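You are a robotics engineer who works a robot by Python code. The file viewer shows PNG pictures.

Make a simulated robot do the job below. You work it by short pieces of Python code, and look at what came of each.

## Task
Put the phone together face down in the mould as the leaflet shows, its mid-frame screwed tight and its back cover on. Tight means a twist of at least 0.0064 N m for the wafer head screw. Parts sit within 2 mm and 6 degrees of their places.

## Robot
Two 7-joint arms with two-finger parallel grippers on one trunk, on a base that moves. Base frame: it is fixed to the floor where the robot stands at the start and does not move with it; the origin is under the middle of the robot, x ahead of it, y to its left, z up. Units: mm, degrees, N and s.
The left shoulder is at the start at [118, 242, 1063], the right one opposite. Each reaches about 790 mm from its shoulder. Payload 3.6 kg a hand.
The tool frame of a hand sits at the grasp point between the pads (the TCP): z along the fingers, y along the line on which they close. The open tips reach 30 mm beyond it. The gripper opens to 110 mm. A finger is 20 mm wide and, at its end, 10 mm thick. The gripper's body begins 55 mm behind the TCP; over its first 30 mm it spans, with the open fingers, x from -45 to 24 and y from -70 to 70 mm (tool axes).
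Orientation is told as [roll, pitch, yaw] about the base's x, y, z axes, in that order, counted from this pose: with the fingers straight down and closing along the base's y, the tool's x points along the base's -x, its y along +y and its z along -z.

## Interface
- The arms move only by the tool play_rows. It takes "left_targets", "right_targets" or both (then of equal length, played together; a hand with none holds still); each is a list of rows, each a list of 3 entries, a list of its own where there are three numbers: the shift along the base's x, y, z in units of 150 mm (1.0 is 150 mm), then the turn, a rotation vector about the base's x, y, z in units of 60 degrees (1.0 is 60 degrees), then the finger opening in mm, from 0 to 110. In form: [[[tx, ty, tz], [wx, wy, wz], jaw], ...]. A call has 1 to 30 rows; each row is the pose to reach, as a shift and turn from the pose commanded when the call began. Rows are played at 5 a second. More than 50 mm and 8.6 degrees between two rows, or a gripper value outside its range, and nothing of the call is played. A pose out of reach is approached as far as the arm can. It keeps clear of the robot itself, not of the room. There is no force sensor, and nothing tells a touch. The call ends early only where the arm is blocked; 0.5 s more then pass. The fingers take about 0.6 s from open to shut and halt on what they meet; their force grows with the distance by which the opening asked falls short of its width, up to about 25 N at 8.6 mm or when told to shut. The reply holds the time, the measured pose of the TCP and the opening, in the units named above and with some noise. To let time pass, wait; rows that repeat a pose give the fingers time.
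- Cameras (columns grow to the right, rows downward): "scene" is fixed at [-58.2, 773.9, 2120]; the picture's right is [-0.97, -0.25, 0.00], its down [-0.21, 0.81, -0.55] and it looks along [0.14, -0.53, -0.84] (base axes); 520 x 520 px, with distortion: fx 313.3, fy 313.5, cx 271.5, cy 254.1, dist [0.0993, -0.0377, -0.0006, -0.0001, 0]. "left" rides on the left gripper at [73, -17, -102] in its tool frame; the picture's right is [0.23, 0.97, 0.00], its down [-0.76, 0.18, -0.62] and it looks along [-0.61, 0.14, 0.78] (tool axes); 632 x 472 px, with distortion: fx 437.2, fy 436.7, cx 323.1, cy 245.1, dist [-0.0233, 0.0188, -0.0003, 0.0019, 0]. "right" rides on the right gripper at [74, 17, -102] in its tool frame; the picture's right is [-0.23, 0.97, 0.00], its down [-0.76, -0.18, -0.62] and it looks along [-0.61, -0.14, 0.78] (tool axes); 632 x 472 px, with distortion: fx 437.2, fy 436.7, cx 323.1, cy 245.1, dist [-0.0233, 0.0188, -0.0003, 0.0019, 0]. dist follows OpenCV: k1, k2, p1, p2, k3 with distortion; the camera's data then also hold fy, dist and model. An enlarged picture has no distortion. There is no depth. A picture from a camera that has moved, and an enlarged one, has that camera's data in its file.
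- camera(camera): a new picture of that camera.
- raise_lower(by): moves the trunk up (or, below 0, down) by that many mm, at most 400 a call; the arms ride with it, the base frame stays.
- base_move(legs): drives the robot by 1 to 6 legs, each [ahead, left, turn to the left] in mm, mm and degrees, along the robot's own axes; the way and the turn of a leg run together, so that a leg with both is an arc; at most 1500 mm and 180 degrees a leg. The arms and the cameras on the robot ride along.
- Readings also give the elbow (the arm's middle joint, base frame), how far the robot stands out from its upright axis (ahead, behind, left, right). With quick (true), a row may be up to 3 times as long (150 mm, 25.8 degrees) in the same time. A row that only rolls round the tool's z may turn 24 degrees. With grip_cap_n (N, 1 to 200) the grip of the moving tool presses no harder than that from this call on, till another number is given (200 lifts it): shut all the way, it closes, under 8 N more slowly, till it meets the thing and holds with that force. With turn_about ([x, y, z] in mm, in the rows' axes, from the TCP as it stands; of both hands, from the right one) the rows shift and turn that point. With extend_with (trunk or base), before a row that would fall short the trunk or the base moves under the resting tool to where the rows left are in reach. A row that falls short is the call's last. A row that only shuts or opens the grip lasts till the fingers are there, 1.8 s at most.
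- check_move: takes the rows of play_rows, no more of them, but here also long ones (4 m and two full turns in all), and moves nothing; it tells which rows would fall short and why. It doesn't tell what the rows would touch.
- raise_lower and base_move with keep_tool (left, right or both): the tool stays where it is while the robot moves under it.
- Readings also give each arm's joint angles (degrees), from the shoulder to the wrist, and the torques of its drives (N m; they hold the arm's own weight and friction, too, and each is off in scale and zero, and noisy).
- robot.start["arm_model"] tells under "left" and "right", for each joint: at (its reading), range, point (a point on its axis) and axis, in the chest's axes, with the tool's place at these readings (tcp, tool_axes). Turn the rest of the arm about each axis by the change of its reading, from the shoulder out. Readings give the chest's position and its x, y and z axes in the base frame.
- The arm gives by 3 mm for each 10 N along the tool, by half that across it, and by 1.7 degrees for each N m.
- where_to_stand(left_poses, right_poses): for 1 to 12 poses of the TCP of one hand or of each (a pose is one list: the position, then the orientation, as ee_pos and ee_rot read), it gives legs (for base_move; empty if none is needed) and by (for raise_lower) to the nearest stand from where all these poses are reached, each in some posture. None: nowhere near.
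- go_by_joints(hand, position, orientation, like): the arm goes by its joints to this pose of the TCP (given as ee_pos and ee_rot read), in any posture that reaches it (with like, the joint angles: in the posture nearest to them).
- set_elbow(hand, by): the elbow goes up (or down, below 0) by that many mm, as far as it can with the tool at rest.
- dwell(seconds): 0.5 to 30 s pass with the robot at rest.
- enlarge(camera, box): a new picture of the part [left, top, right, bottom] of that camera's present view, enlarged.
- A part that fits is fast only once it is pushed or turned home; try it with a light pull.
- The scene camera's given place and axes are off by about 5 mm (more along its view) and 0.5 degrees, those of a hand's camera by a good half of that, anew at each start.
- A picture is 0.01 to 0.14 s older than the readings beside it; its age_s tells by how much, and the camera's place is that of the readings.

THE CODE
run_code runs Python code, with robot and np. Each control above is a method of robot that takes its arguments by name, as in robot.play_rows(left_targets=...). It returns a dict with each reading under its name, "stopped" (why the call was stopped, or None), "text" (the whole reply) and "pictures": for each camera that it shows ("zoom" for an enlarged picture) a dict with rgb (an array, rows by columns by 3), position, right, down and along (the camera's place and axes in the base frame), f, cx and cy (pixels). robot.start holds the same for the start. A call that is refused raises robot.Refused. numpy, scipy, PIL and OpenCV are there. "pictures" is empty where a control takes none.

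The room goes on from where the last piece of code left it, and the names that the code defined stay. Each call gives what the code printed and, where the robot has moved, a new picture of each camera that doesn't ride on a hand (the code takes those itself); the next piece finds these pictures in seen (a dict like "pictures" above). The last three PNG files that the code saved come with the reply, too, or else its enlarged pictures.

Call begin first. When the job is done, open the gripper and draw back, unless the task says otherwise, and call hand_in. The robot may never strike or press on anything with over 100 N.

Request:
begin()

```text
The code runs in /workdir/runs/start0.
time: 0.0
left_ee_pos: [368.1, 357.9, 1060.9]
left_ee_rot: [0.0, -0.2, 0.1]
left_finger_gap: 109.9
left_joint angles: [26.0, 124.1, 10.3, 124.1, 162.9, -105.6, 66.7]
left_joint torques: [4.88, 7.7, 5.06, -4.55, 0.08, 0.01, -0.01]
left_elbow: [115.1, 498.8, 1245.3]
right_ee_pos: [347.6, -37.8, 1022.7]
right_ee_rot: [-0.1, 0.0, 0.0]
right_finger_gap: 109.9
right_joint angles: [120.7, 18.2, -72.4, 122.4, -109.7, 125.1, -115.3]
right_joint torques: [11.16, 0.6, 5.94, -2.29, -0.08, -0.05, 0.12]
right_elbow: [409.8, -312.9, 1146.8]
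trunk travel left (down, up): [-182.0, 581.0]
robot x, y, heading: [0.6, 0.4, 0.1]
stands out: [482.0, 270.0, 576.0, 379.0]
chest position: [98.3, 1.2, 1068.5]
chest axes: [[0.9618, 0.0, -0.2736], [0.0, 1.0, -0.0001], [0.2736, 0.0001, 0.9618]]
at 0 s; pictures: scene
```

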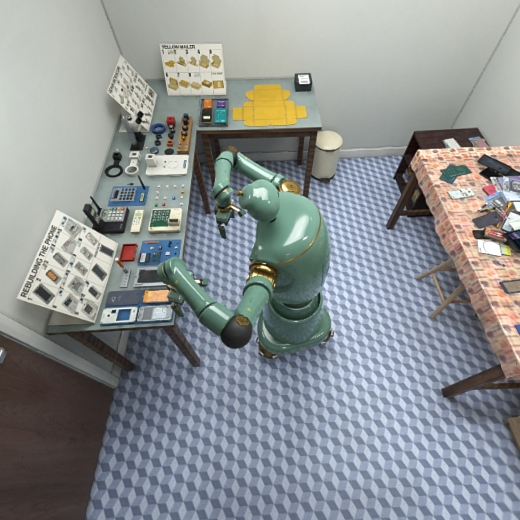

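```python
from PIL import Image
import cv2
def save(p,name): Image.fromarray(np.asarray(p['rgb']).astype(np.uint8)).save(name)
print(robot.start.keys())
print(robot.start['arm_model'])
r=robot.enlarge(camera='scene',box=[10,200,130,330]); save(r['pictures']['zoom'],'a.png'); print({k:v for k,v in r['pictures']['zoom'].items() if k!='rgb'}, r['pictures']['zoom']['rgb'].shape)
r=robot.enlarge(camera='scene',box=[90,225,200,335]); save(r['pictures']['zoom'],'b.png')
r=robot.camera(camera='left'); save(r['pictures']['left'],'c.png'); print({k:v for k,v in r['pictures']['left'].items() if k!='rgb'})
```

```text
dict_keys(['stopped', 'text', 'time', 'left_ee_pos', 'left_ee_rot', 'left_finger_gap', 'left_joint angles', 'left_joint torques', 'left_elbow', 'right_ee_pos', 'right_ee_rot', 'right_finger_gap', 'right_joint angles', 'right_joint torques', 'right_elbow', 'trunk travel left (down, up)', 'robot x, y, heading', 'stands out', 'chest position', 'chest axes', 'pictures', 'arm_model'])
{'left': {'at': [25.97, 124.14, 10.28, 124.13, 162.95, -105.61, 66.71], 'range': [[-66.0, 170.0], [-23.0, 147.0], [-147.0, 147.0], [2.0, 144.0], [-164.0, 164.0], [-164.0, 164.0], [-172.0, 172.0]], 'point': [[19.3, 173.5, 0.2], [19.3, 241.6, 0.2], [-3.7, 319.0, 47.4], [-33.5, 496.8, 174.0], [49.2, 464.7, 212.4], [209.1, 357.5, 248.4], [224.2, 357.5, 195.5]], 'axis': [[0.0, -1.0, -0.0001], [0.8988, 0.0, 0.4384], [0.2461, -0.8276, -0.5045], [0.5174, 0.5523, -0.6536], [-0.8165, 0.5473, -0.1839], [-0.9018, -0.3432, 0.2627], [-0.275, 0.0011, 0.9614]], 'slides': [False, False, False, False, False, False, False], 'tcp': [261.3, 357.3, 65.7], 'tool_axes': [[-0.9614, -0.0017, -0.275], [-0.0013, 1.0, -0.0016], [0.275, -0.0011, -0.9614]]}, 'right': {'at': [120.67, 18.23, -72.41, 122.37, -109.72, 125.09,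 -115.35], 'range': [[-66.0, 170.0], [-23.0, 147.0], [-147.0, 147.0], [2.0, 144.0], [-164.0, 164.0], [-164.0, 164.0], [-172.0, 172.0]], 'point': [[19.4, -173.8, 0.1], [19.4, -241.9, 0.1], [95.8, -271.2, 45.5], [277.1, -313.1, 163.4], [266.5, -220.7, 189.9], [197.7, -38.2, 207.3], [212.8, -38.2, 154.4]], 'axis': [[0.0, -1.0, -0.0001], [0.5106, 0.0001, -0.8598], [0.8167, -0.3129, 0.4849], [-0.568, -0.2871, 0.7714], [-0.3511, 0.9322, 0.0885], [-0.6164, 0.3704, -0.6949], [0.2731, 0.0001, -0.962]], 'slides': [False, False, False, False, False, False, False], 'tcp': [249.6, -38.2, 24.5], 'tool_axes': [[-0.962, -0.0004, -0.2731], [-0.0005, 1.0, 0.0], [0.2731, 0.0001, -0.962]]}}
{'position': array([ -58.2,  773.9, 2120. ]), 'right': array([-0.969, -0.247,  0.   ]), 'down': array([-0.2069,  0.8116, -0.5464]), 'along': array([ 0.135 , -0.5295, -0.8375]), 'f': 1280.3, 'cx': 1052.6, 'cy': 216.4, 'age_s': 0.027} (520, 520, 3)
{'position': array([ 294.3,  340.4, 1162.4]), 'right': array([-0.2286,  0.9736, -0.0026]), 'down': array([0.7599, 0.1802, 0.6245]), 'along': array([ 0.6085,  0.1408, -0.781 ]), 'f': 437.2, 'cx': 323.1, 'cy': 245.1, 'fy': 436.7, 'dist': array([-0.0233,  0.0188, -0.0003,  0.0019,  0.    ]), 'model': 'radial', 'age_s': 0.026}
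at 0 s; pictures: a.png, b.png, c.png
```

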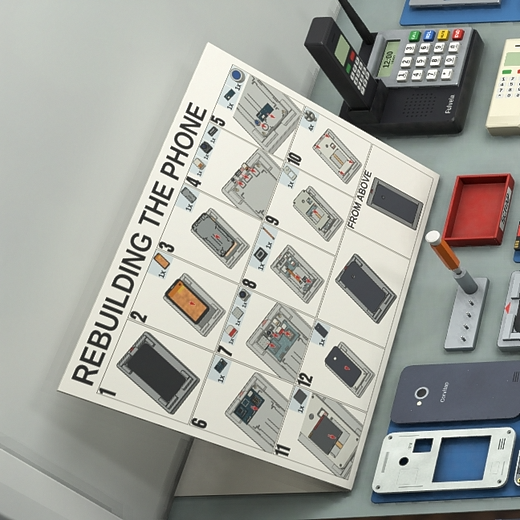

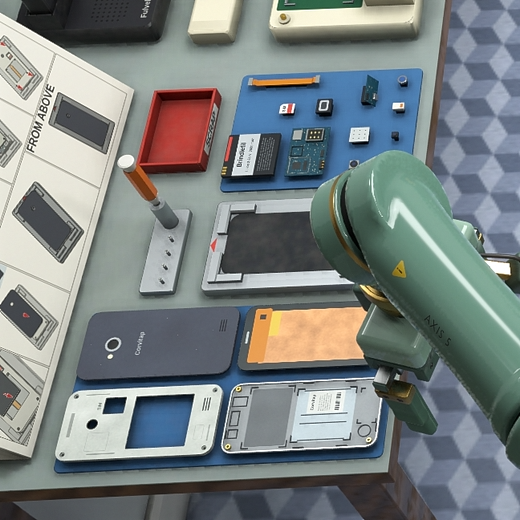

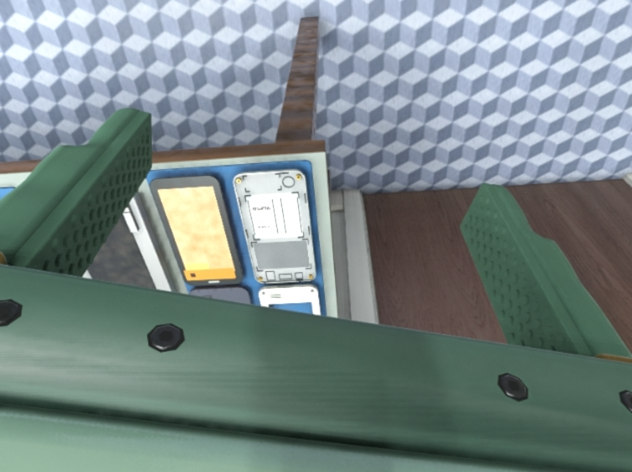

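```python
def zoom(cam,box,name=None,rot=0,scale=1):
    r=robot.enlarge(camera=cam,box=[int(b) for b in box]); p=r['pictures']['zoom']
    if name:
        im=Image.fromarray(np.asarray(p['rgb']).astype(np.uint8))
        if scale!=1: im=im.resize((int(im.width*scale),int(im.height*scale)),Image.BICUBIC)
        if rot: im=im.rotate(rot,Image.BICUBIC,expand=True)
        im.save(name)
    return p
zoom('scene',[20,255,90,325],'a.png',rot=-65,scale=1.8)
zoom('scene',[45,205,115,275],'b.png',rot=-65,scale=1.8)
zoom('scene',[115,230,190,305],'c.png',rot=0,scale=1.8)
```

```text
at 0 s; pictures: a.png, b.png, c.png
```

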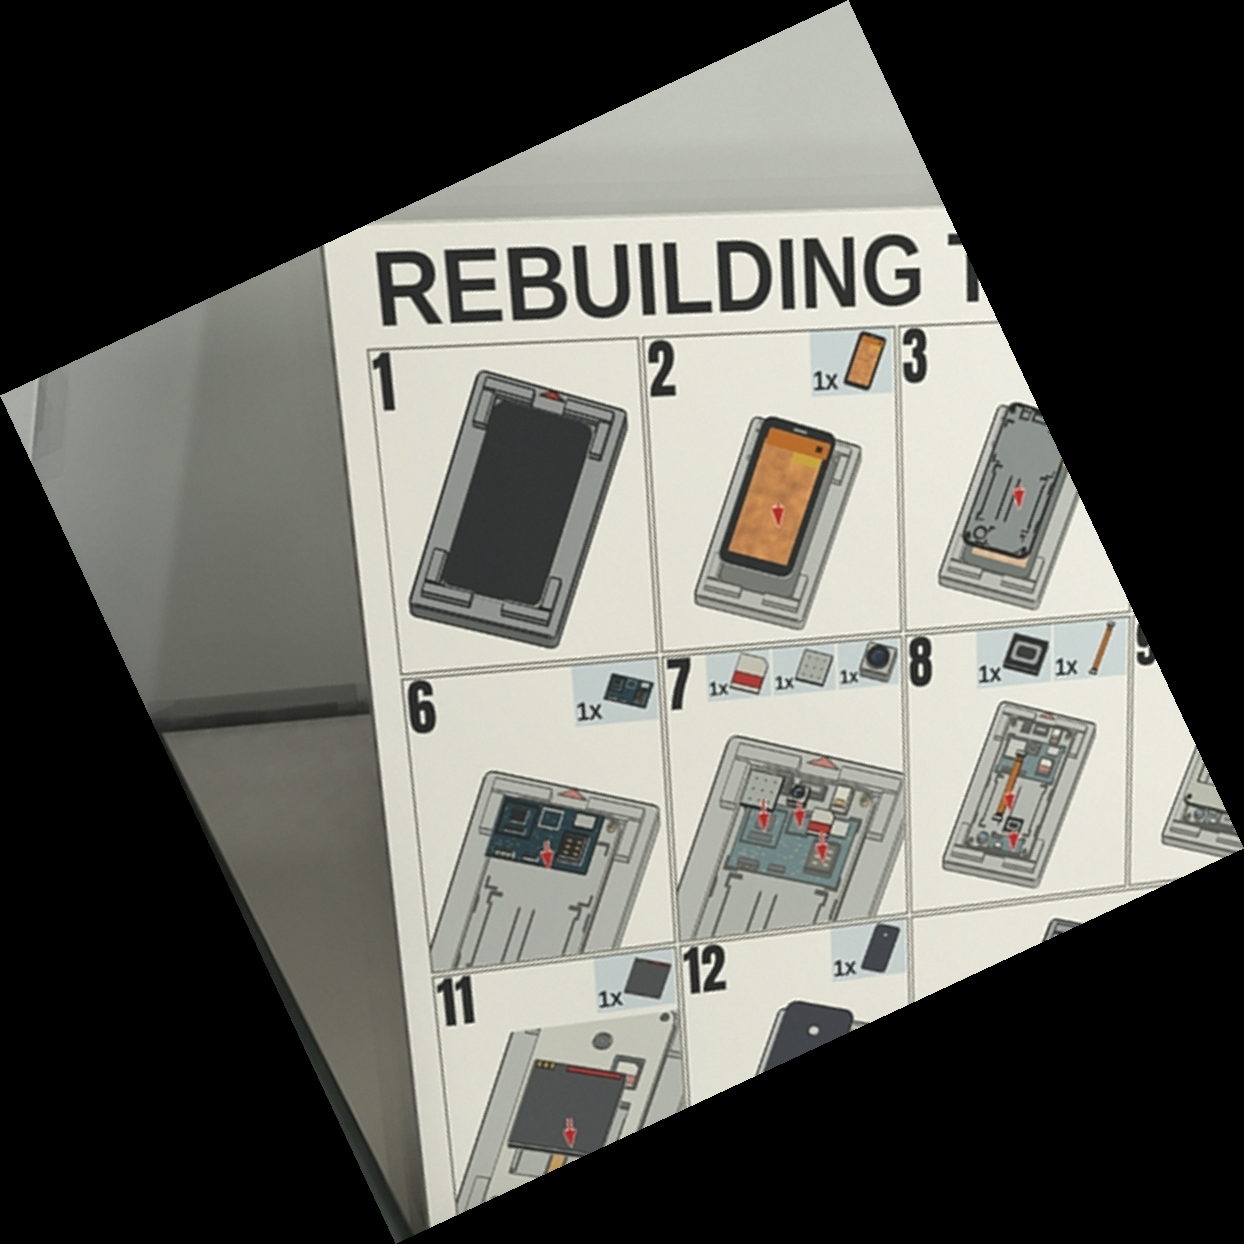

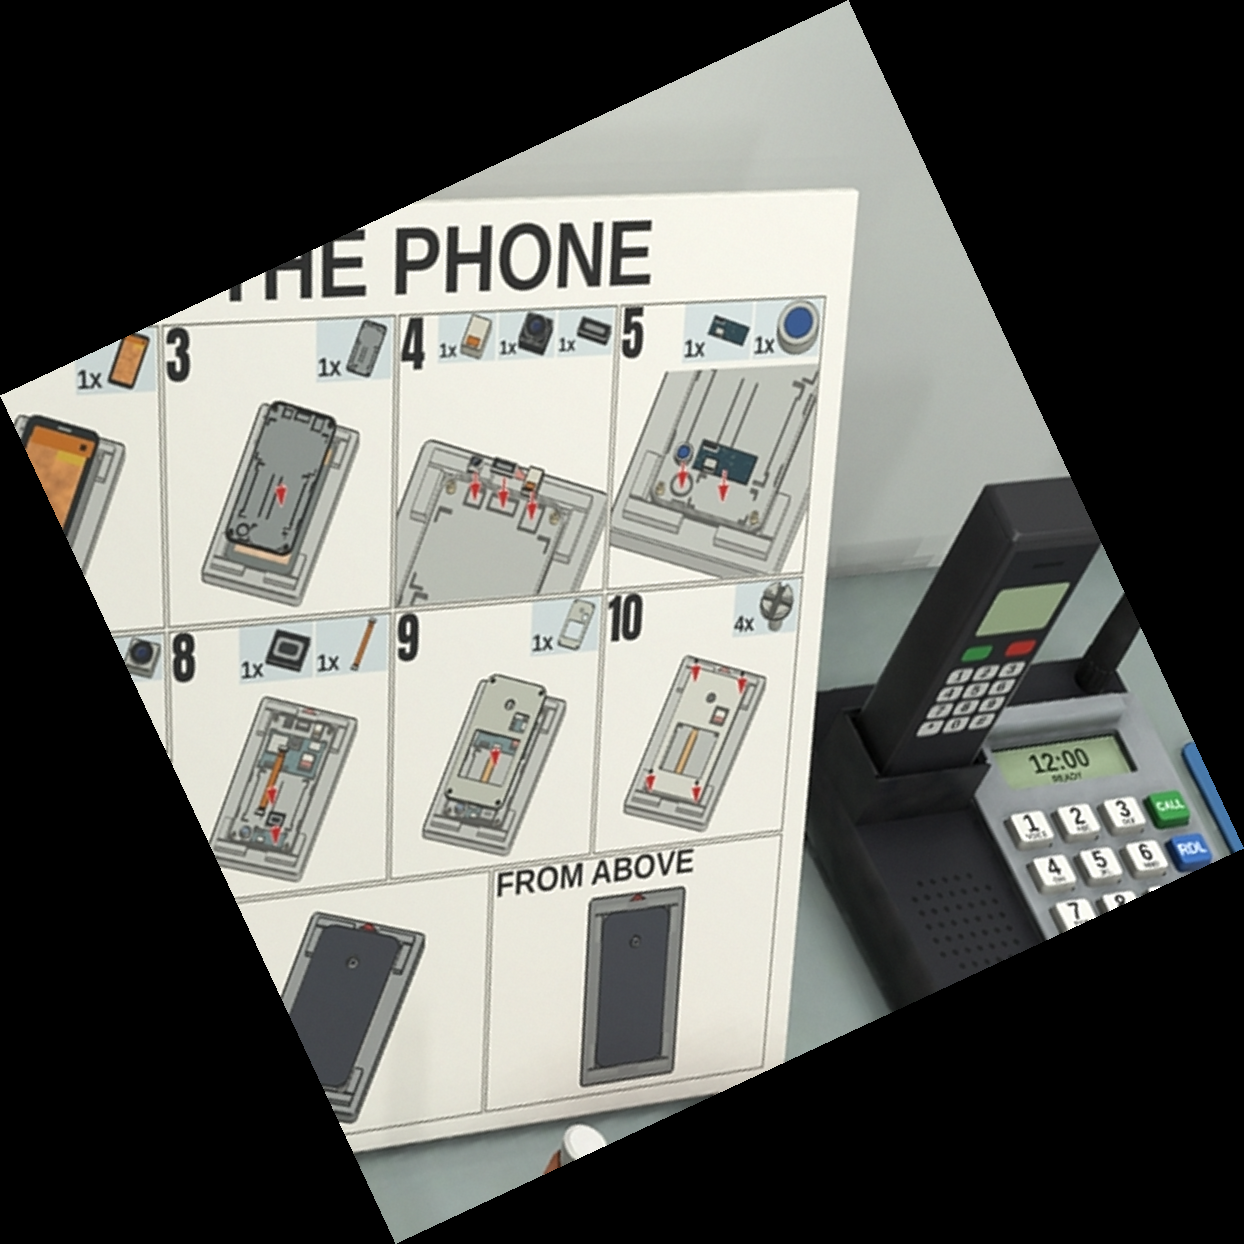

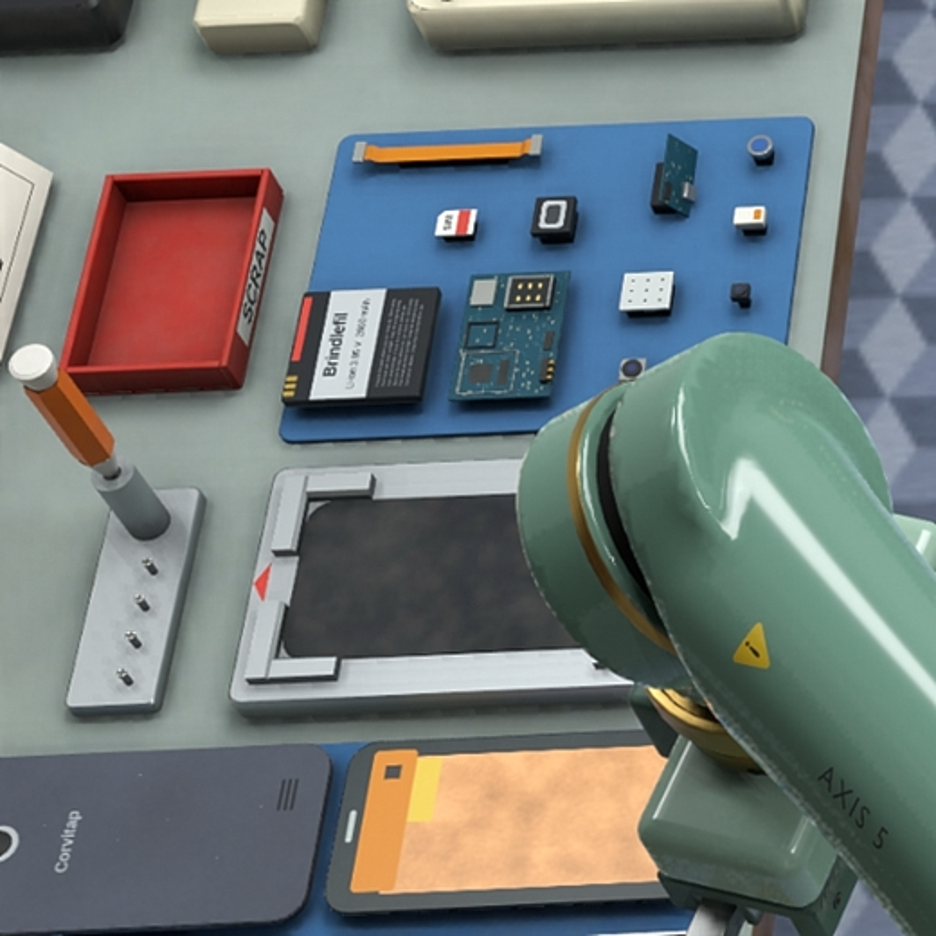

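```python
import time
from scipy.spatial.transform import Rotation as Rot
np.set_printoptions(precision=2,suppress=True)
R0=np.diag([-1.,1,-1])
def rpy2R(rpy): return Rot.from_euler('xyz',rpy,degrees=True).as_matrix()@R0
def R2rpy(R): return Rot.from_matrix(R@R0.T).as_euler('xyz',degrees=True)
def Kd(p):
    K=np.array([[p['f'],0,p['cx']],[0,p.get('fy',p['f']),p['cy']],[0,0,1.]]); d=np.array(p.get('dist',np.zeros(5)),float); return K,d
def camR(p):
    M=np.array([p['right'],p['down'],p['along']],float).T
    U,_,Vt=np.linalg.svd(M); return U@Vt
def ray(p,uv):
    K,d=Kd(p); x=cv2.undistortPoints(np.array([[uv]],float),K,d)[0,0]
    v=camR(p)@np.array([x[0],x[1],1]); return np.array(p['position'],float),v/np.linalg.norm(v)
def onz(p,uv,z):
    o,v=ray(p,uv); return o+v*(z-o[2])/v[2]
def proj(p,X):
    K,d=Kd(p); X=np.atleast_2d(X).astype(float); Xc=(X-np.array(p['position']))@camR(p)
    return cv2.projectPoints(Xc,np.zeros(3),np.zeros(3),K,d)[0][:,0]
def tri(obs):
    A=np.zeros((3,3));b=np.zeros(3);rs=[]
    for p,uv in obs:
        o,v=ray(p,uv); M=np.eye(3)-np.outer(v,v); A+=M;b+=M@o;rs.append((o,M))
    X=np.linalg.solve(A,b); return X,[float(np.linalg.norm(M@(X-o))) for o,M in rs]
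pl=robot.camera(camera='left')['pictures']['left']
pz=zoom('scene',[90,225,200,335])
print(tri([(pl,(326,152)),(pz,(388,472))]))
print(tri([(pl,(301,177)),(pz,(368,440))]))
for uv in [(213,245),(127,162),(56,470),(408,82),(180,130),(135,90),(0,460)]: print(uv,onz(pz,uv,800))
print(robot.camera(camera='left')['text'])
print([m for m in dir(robot) if not m.startswith('_')])
```

```text
(array([491.6 , 388.29, 758.78]), [0.8428253796818846, 0.8428253796819165])
(array([516.74, 368.17, 774.37]), [0.8223766464547039, 0.8223766464548159])
(213, 245) [744.35 222.37 800.  ]
(127, 162) [877.92 154.51 800.  ]
(56, 470) [772.74 473.43 800.  ]
(408, 82) [635.16 -12.75 800.  ]
(180, 130) [843.73 104.53 800.  ]
(135, 90) [915.64  69.62 800.  ]
(0, 460) [827.97 477.57 800.  ]
taken
['Refused', 'start']
at 0 s; pictures: 009_zoom.png
```

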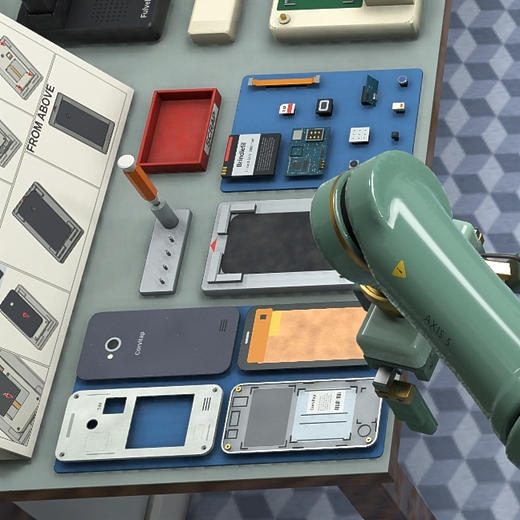

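```python
S={'last':robot.start}
cmd={h:[np.array(robot.start[h+'_ee_pos'],float),rpy2R(robot.start[h+'_ee_rot']),110.] for h in ('left','right')}
def meas(h,r=None):
    r=r or S['last']; return np.array(r[h+'_ee_pos'],float),rpy2R(r[h+'_ee_rot'])
def resync(h):
    p,R=meas(h); cmd[h][0]=p; cmd[h][1]=R
def mkrows(h,way,step=35,astep=7,hold=0):
    p0,Rb,j0=cmd[h]; out=[]; p,R,j=p0,Rb,j0
    for (pt,Rt,jt) in way:
        pt=p if pt is None else np.array(pt,float); Rt=R if Rt is None else Rt; jt=j if jt is None else jt
        rv=Rot.from_matrix(Rt@R.T).as_rotvec()
        n=max(1,int(np.ceil(max(np.linalg.norm(pt-p)/step,np.degrees(np.linalg.norm(rv))/astep)-1e-9)))
        for i in range(1,n+1):
            s=i/n; out.append((p+(pt-p)*s,Rot.from_rotvec(rv*s).as_matrix()@R,jt))
        p,R,j=pt,Rt,jt
    out+= [out[-1]]*hold
    return out
def torow(h,x):
    p0,Rb,_=cmd[h]
    return [((x[0]-p0)/150).tolist(),(Rot.from_matrix(x[1]@Rb.T).as_rotvec(degrees=True)/60).tolist(),float(x[2])]
def play(h,poses,verbose=True,**kw):
    while poses:
        ch,poses=poses[:30],poses[30:]
        r=robot.play_rows(**{h+'_targets':[torow(h,x) for x in ch]},**kw); S['last']=r
        cmd[h]=[ch[-1][0].copy(),ch[-1][1].copy(),ch[-1][2]]
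        if r['stopped']:
            print('STOPPED',r['stopped']); print(r['text']); resync(h); S['stop']=True; return r
    S['stop']=False
    if verbose: st(h)
    return r
def st(h):
    r=S['last'];p,R=meas(h)
    print(h,'t',r['time'],'pos',p,'err',p-cmd[h][0],'rot',np.array(r[h+'_ee_rot']),'gap',r[h+'_finger_gap'])
def mv(h,pos=None,R=None,jaw=None,step=35,astep=7,hold=0,verbose=True,**kw):
    if R is not None and np.shape(R)==(3,): R=rpy2R(R)
    return play(h,mkrows(h,[(pos,R,jaw)],step,astep,hold),verbose,**kw)
def rel(h,d,**kw): return mv(h,cmd[h][0]+np.array(d,float),**kw)
def chk(h,pos,R=None):
    if R is not None and np.shape(R)==(3,): R=rpy2R(R)
    x=(np.array(pos,float),cmd[h][1] if R is None else R,cmd[h][2])
    r=robot.check_move(**{h+'_targets':[torow(h,x)]}); print(r['text'])
def cam(h,name=None,scale=1,rot=0):
    p=robot.camera(camera=h)['pictures'][h]
    if name:
        im=Image.fromarray(np.asarray(p['rgb']).astype(np.uint8))
        if scale!=1: im=im.resize((int(im.width*scale),int(im.height*scale)),Image.BICUBIC)
        if rot: im=im.rotate(rot,expand=True)
        im.save(name)
    return p
chk('left',[620,330,1060],[0,-30,0])
r=mv('left',[620,330,1060],[0,-30,0]); print(r['text']); print(r['pictures'].keys())
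p=cam('left','a.png',1.5,180)
```

```text
every row is in reach
left t 2.2 pos [ 621.6  328.5 1057.9] err [ 1.6 -1.5 -2.1] rot [  0.  -30.   -0.1] gap 109.9
time: 2.2
left_ee_pos: [621.6, 328.5, 1057.9]
left_ee_rot: [0.0, -30.0, -0.1]
left_finger_gap: 109.9
left_joint angles: [-16.1, 136.1, 34.8, 95.4, 128.1, -65.0, 52.8]
left_joint torques: [12.02, 4.94, 5.83, -4.43, -0.24, 0.33, 0.03]
left_elbow: [263.3, 446.0, 1252.7]
right_ee_pos: [347.5, -37.7, 1023.0]
right_ee_rot: [-0.1, 0.0, 0.0]
right_finger_gap: 109.9
right_joint angles: [120.8, 18.2, -72.4, 122.3, -109.6, 125.2, -115.4]
right_joint torques: [10.72, 1.26, 5.87, -2.34, -0.11, -0.05, 0.14]
right_elbow: [409.8, -312.9, 1146.8]
left joints allow a turn about the tool's z of: [240.0, -130.0]
trunk travel left (down, up): [-182.0, 581.0]
robot x, y, heading: [0.6, 0.4, 0.1]
stands out: [645.0, 270.0, 525.0, 379.0]
chest position: [98.8, 0.1, 1067.3]
chest axes: [[0.9617, 0.0, -0.2741], [0.0, 1.0, -0.0002], [0.2741, 0.0002, 0.9617]]
dict_keys([])
at 2 s; pictures: scene, a.png
```

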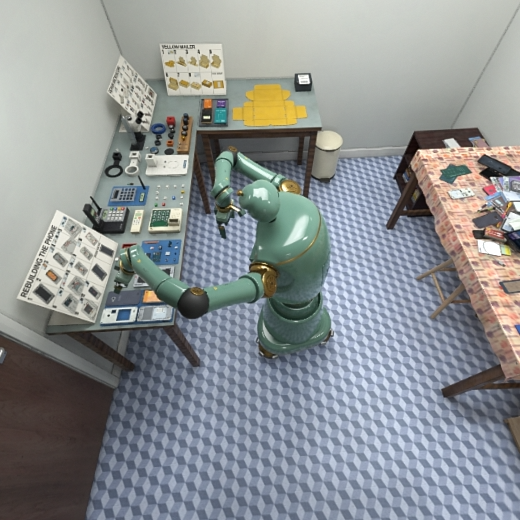

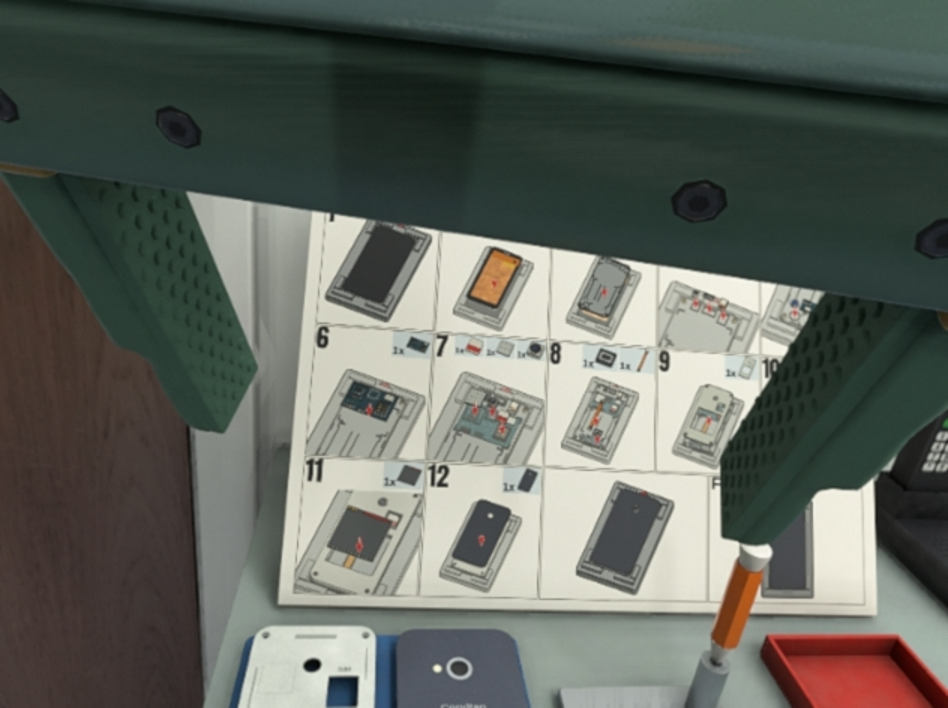

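```python
mv('left',[690,290,1075],[0,-42,0])
p=cam('left','a.png',1.5,180)
```

```text
left t 3.4 pos [ 690.8  290.5 1073.5] err [ 0.8  0.5 -1.5] rot [ -0.3 -41.7   0.2] gap 109.9
at 3 s; pictures: scene, a.png
```

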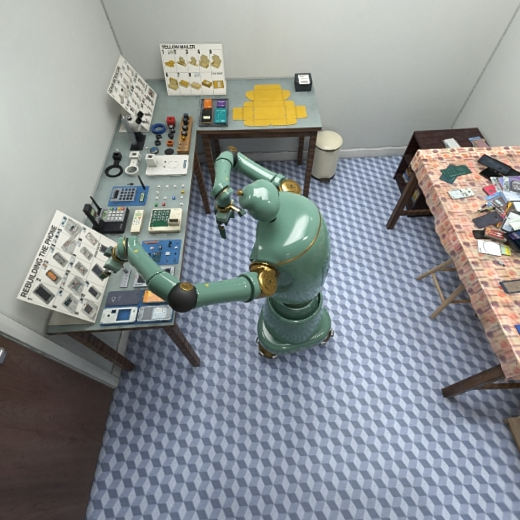

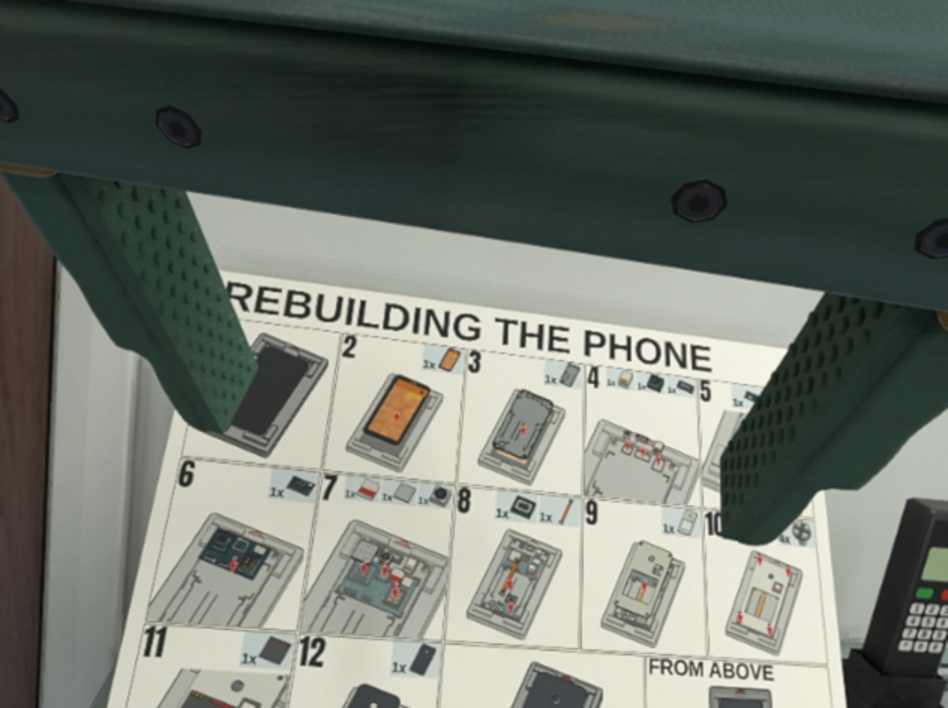

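```python
def zr(h,cx,cy,half,name,s=1.5,scale=2):  # coordinates in the rotated 1.5x picture
    u=632-cx/s; v=472-cy/s; return zoom(h,[u-half,v-half,u+half,v+half],name,rot=180,scale=scale)
p=zr('left',642,438,48,'a.png'); print(p['rgb'].shape)
zr('left',380,558,56,'b.png'); zr('left',518,568,54,'c.png');
```

```text
(472, 632, 3)
at 3 s; pictures: a.png, b.png, c.png
```

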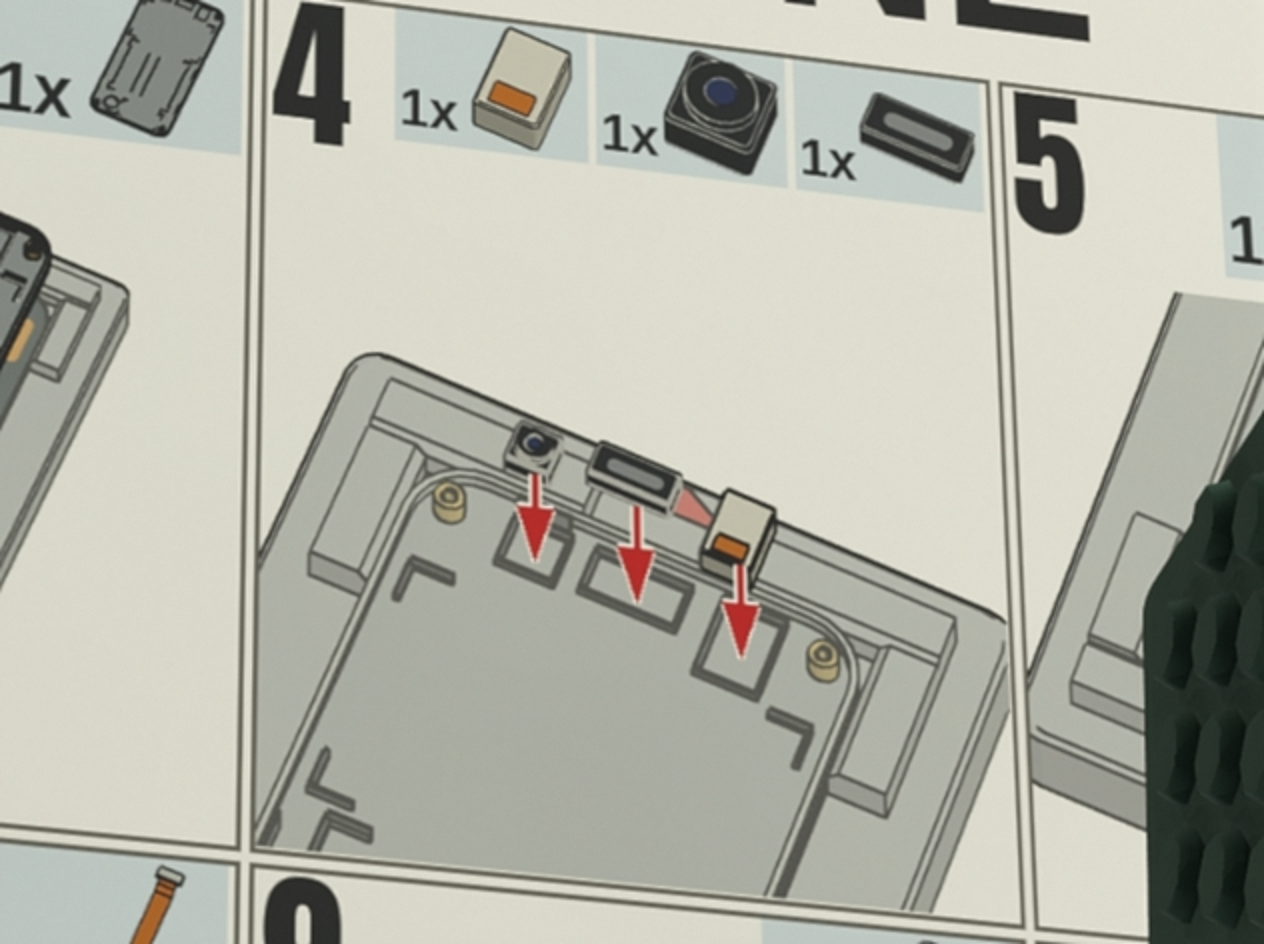

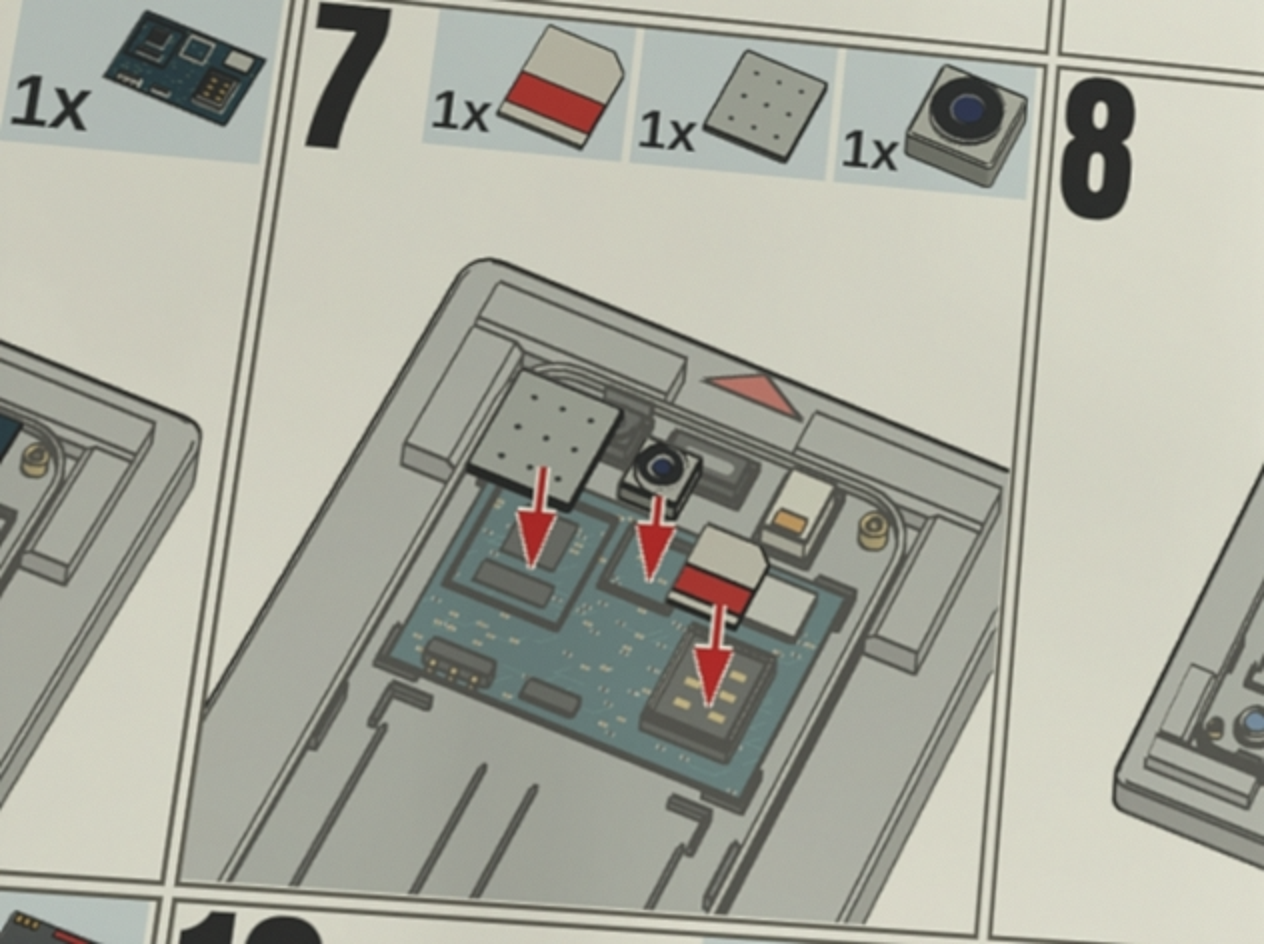

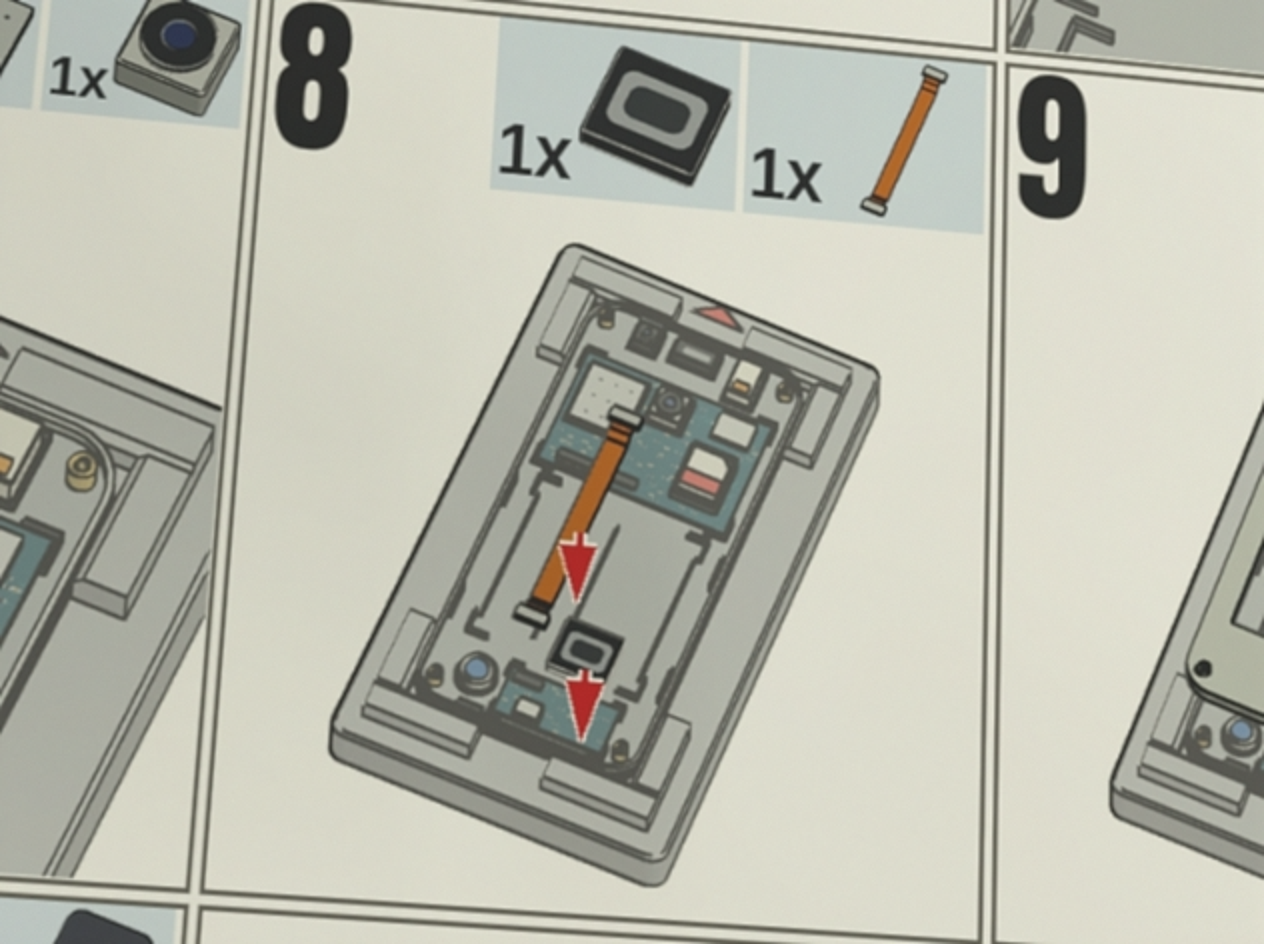

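```python
zr('left',235,545,58,'a.png'); zr('left',645,578,52,'b.png'); zr('left',765,585,52,'c.png');
```

```text
at 3 s; pictures: a.png, b.png, c.png
```

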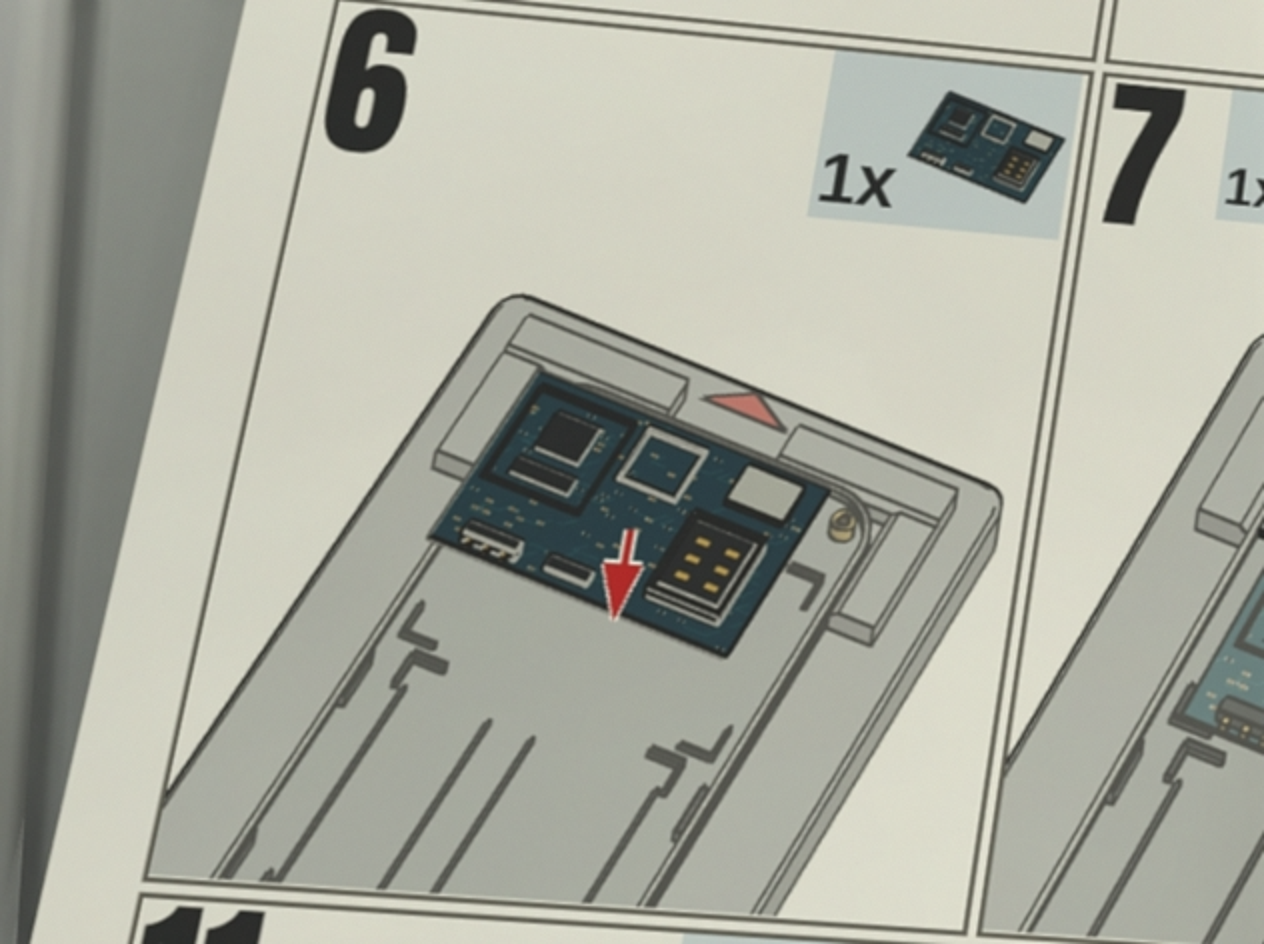

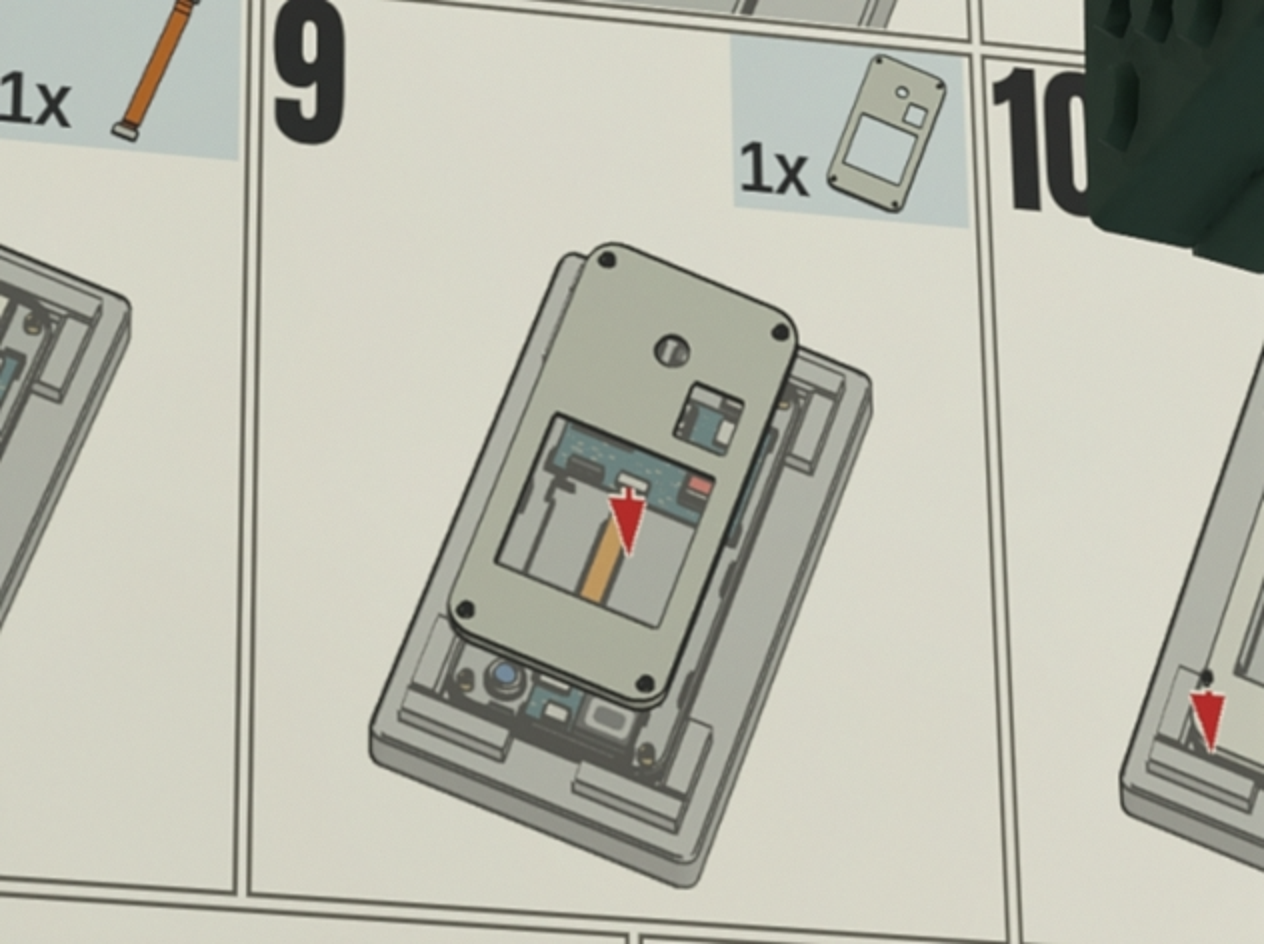

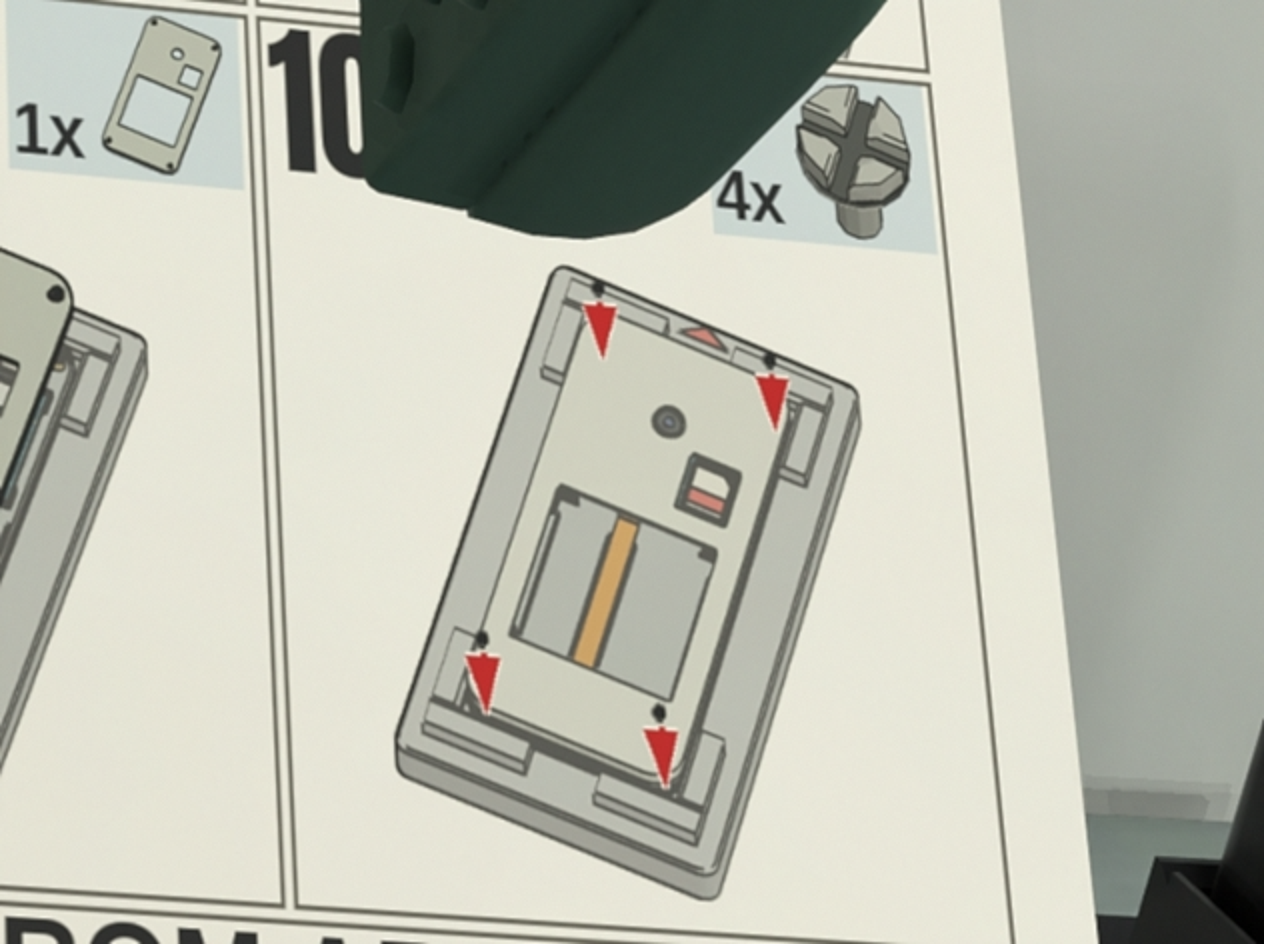

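```python
zr('left',460,415,70,'a.png');
mv('left',[690,220,1075],[0,-40,0])
p=cam('left')
pl0=None
X=onz(p,(0,0),0)
save(p,'/tmp/x.png')
Image.fromarray(p['rgb']).rotate(180).resize((948,708)).save('b.png')
```

```text
left t 4.3 pos [ 690.4  221.1 1070.5] err [ 0.4  1.1 -4.5] rot [  0.2 -39.7  -0.1] gap 109.9
at 4 s; pictures: scene, a.png, x.png, b.png
```

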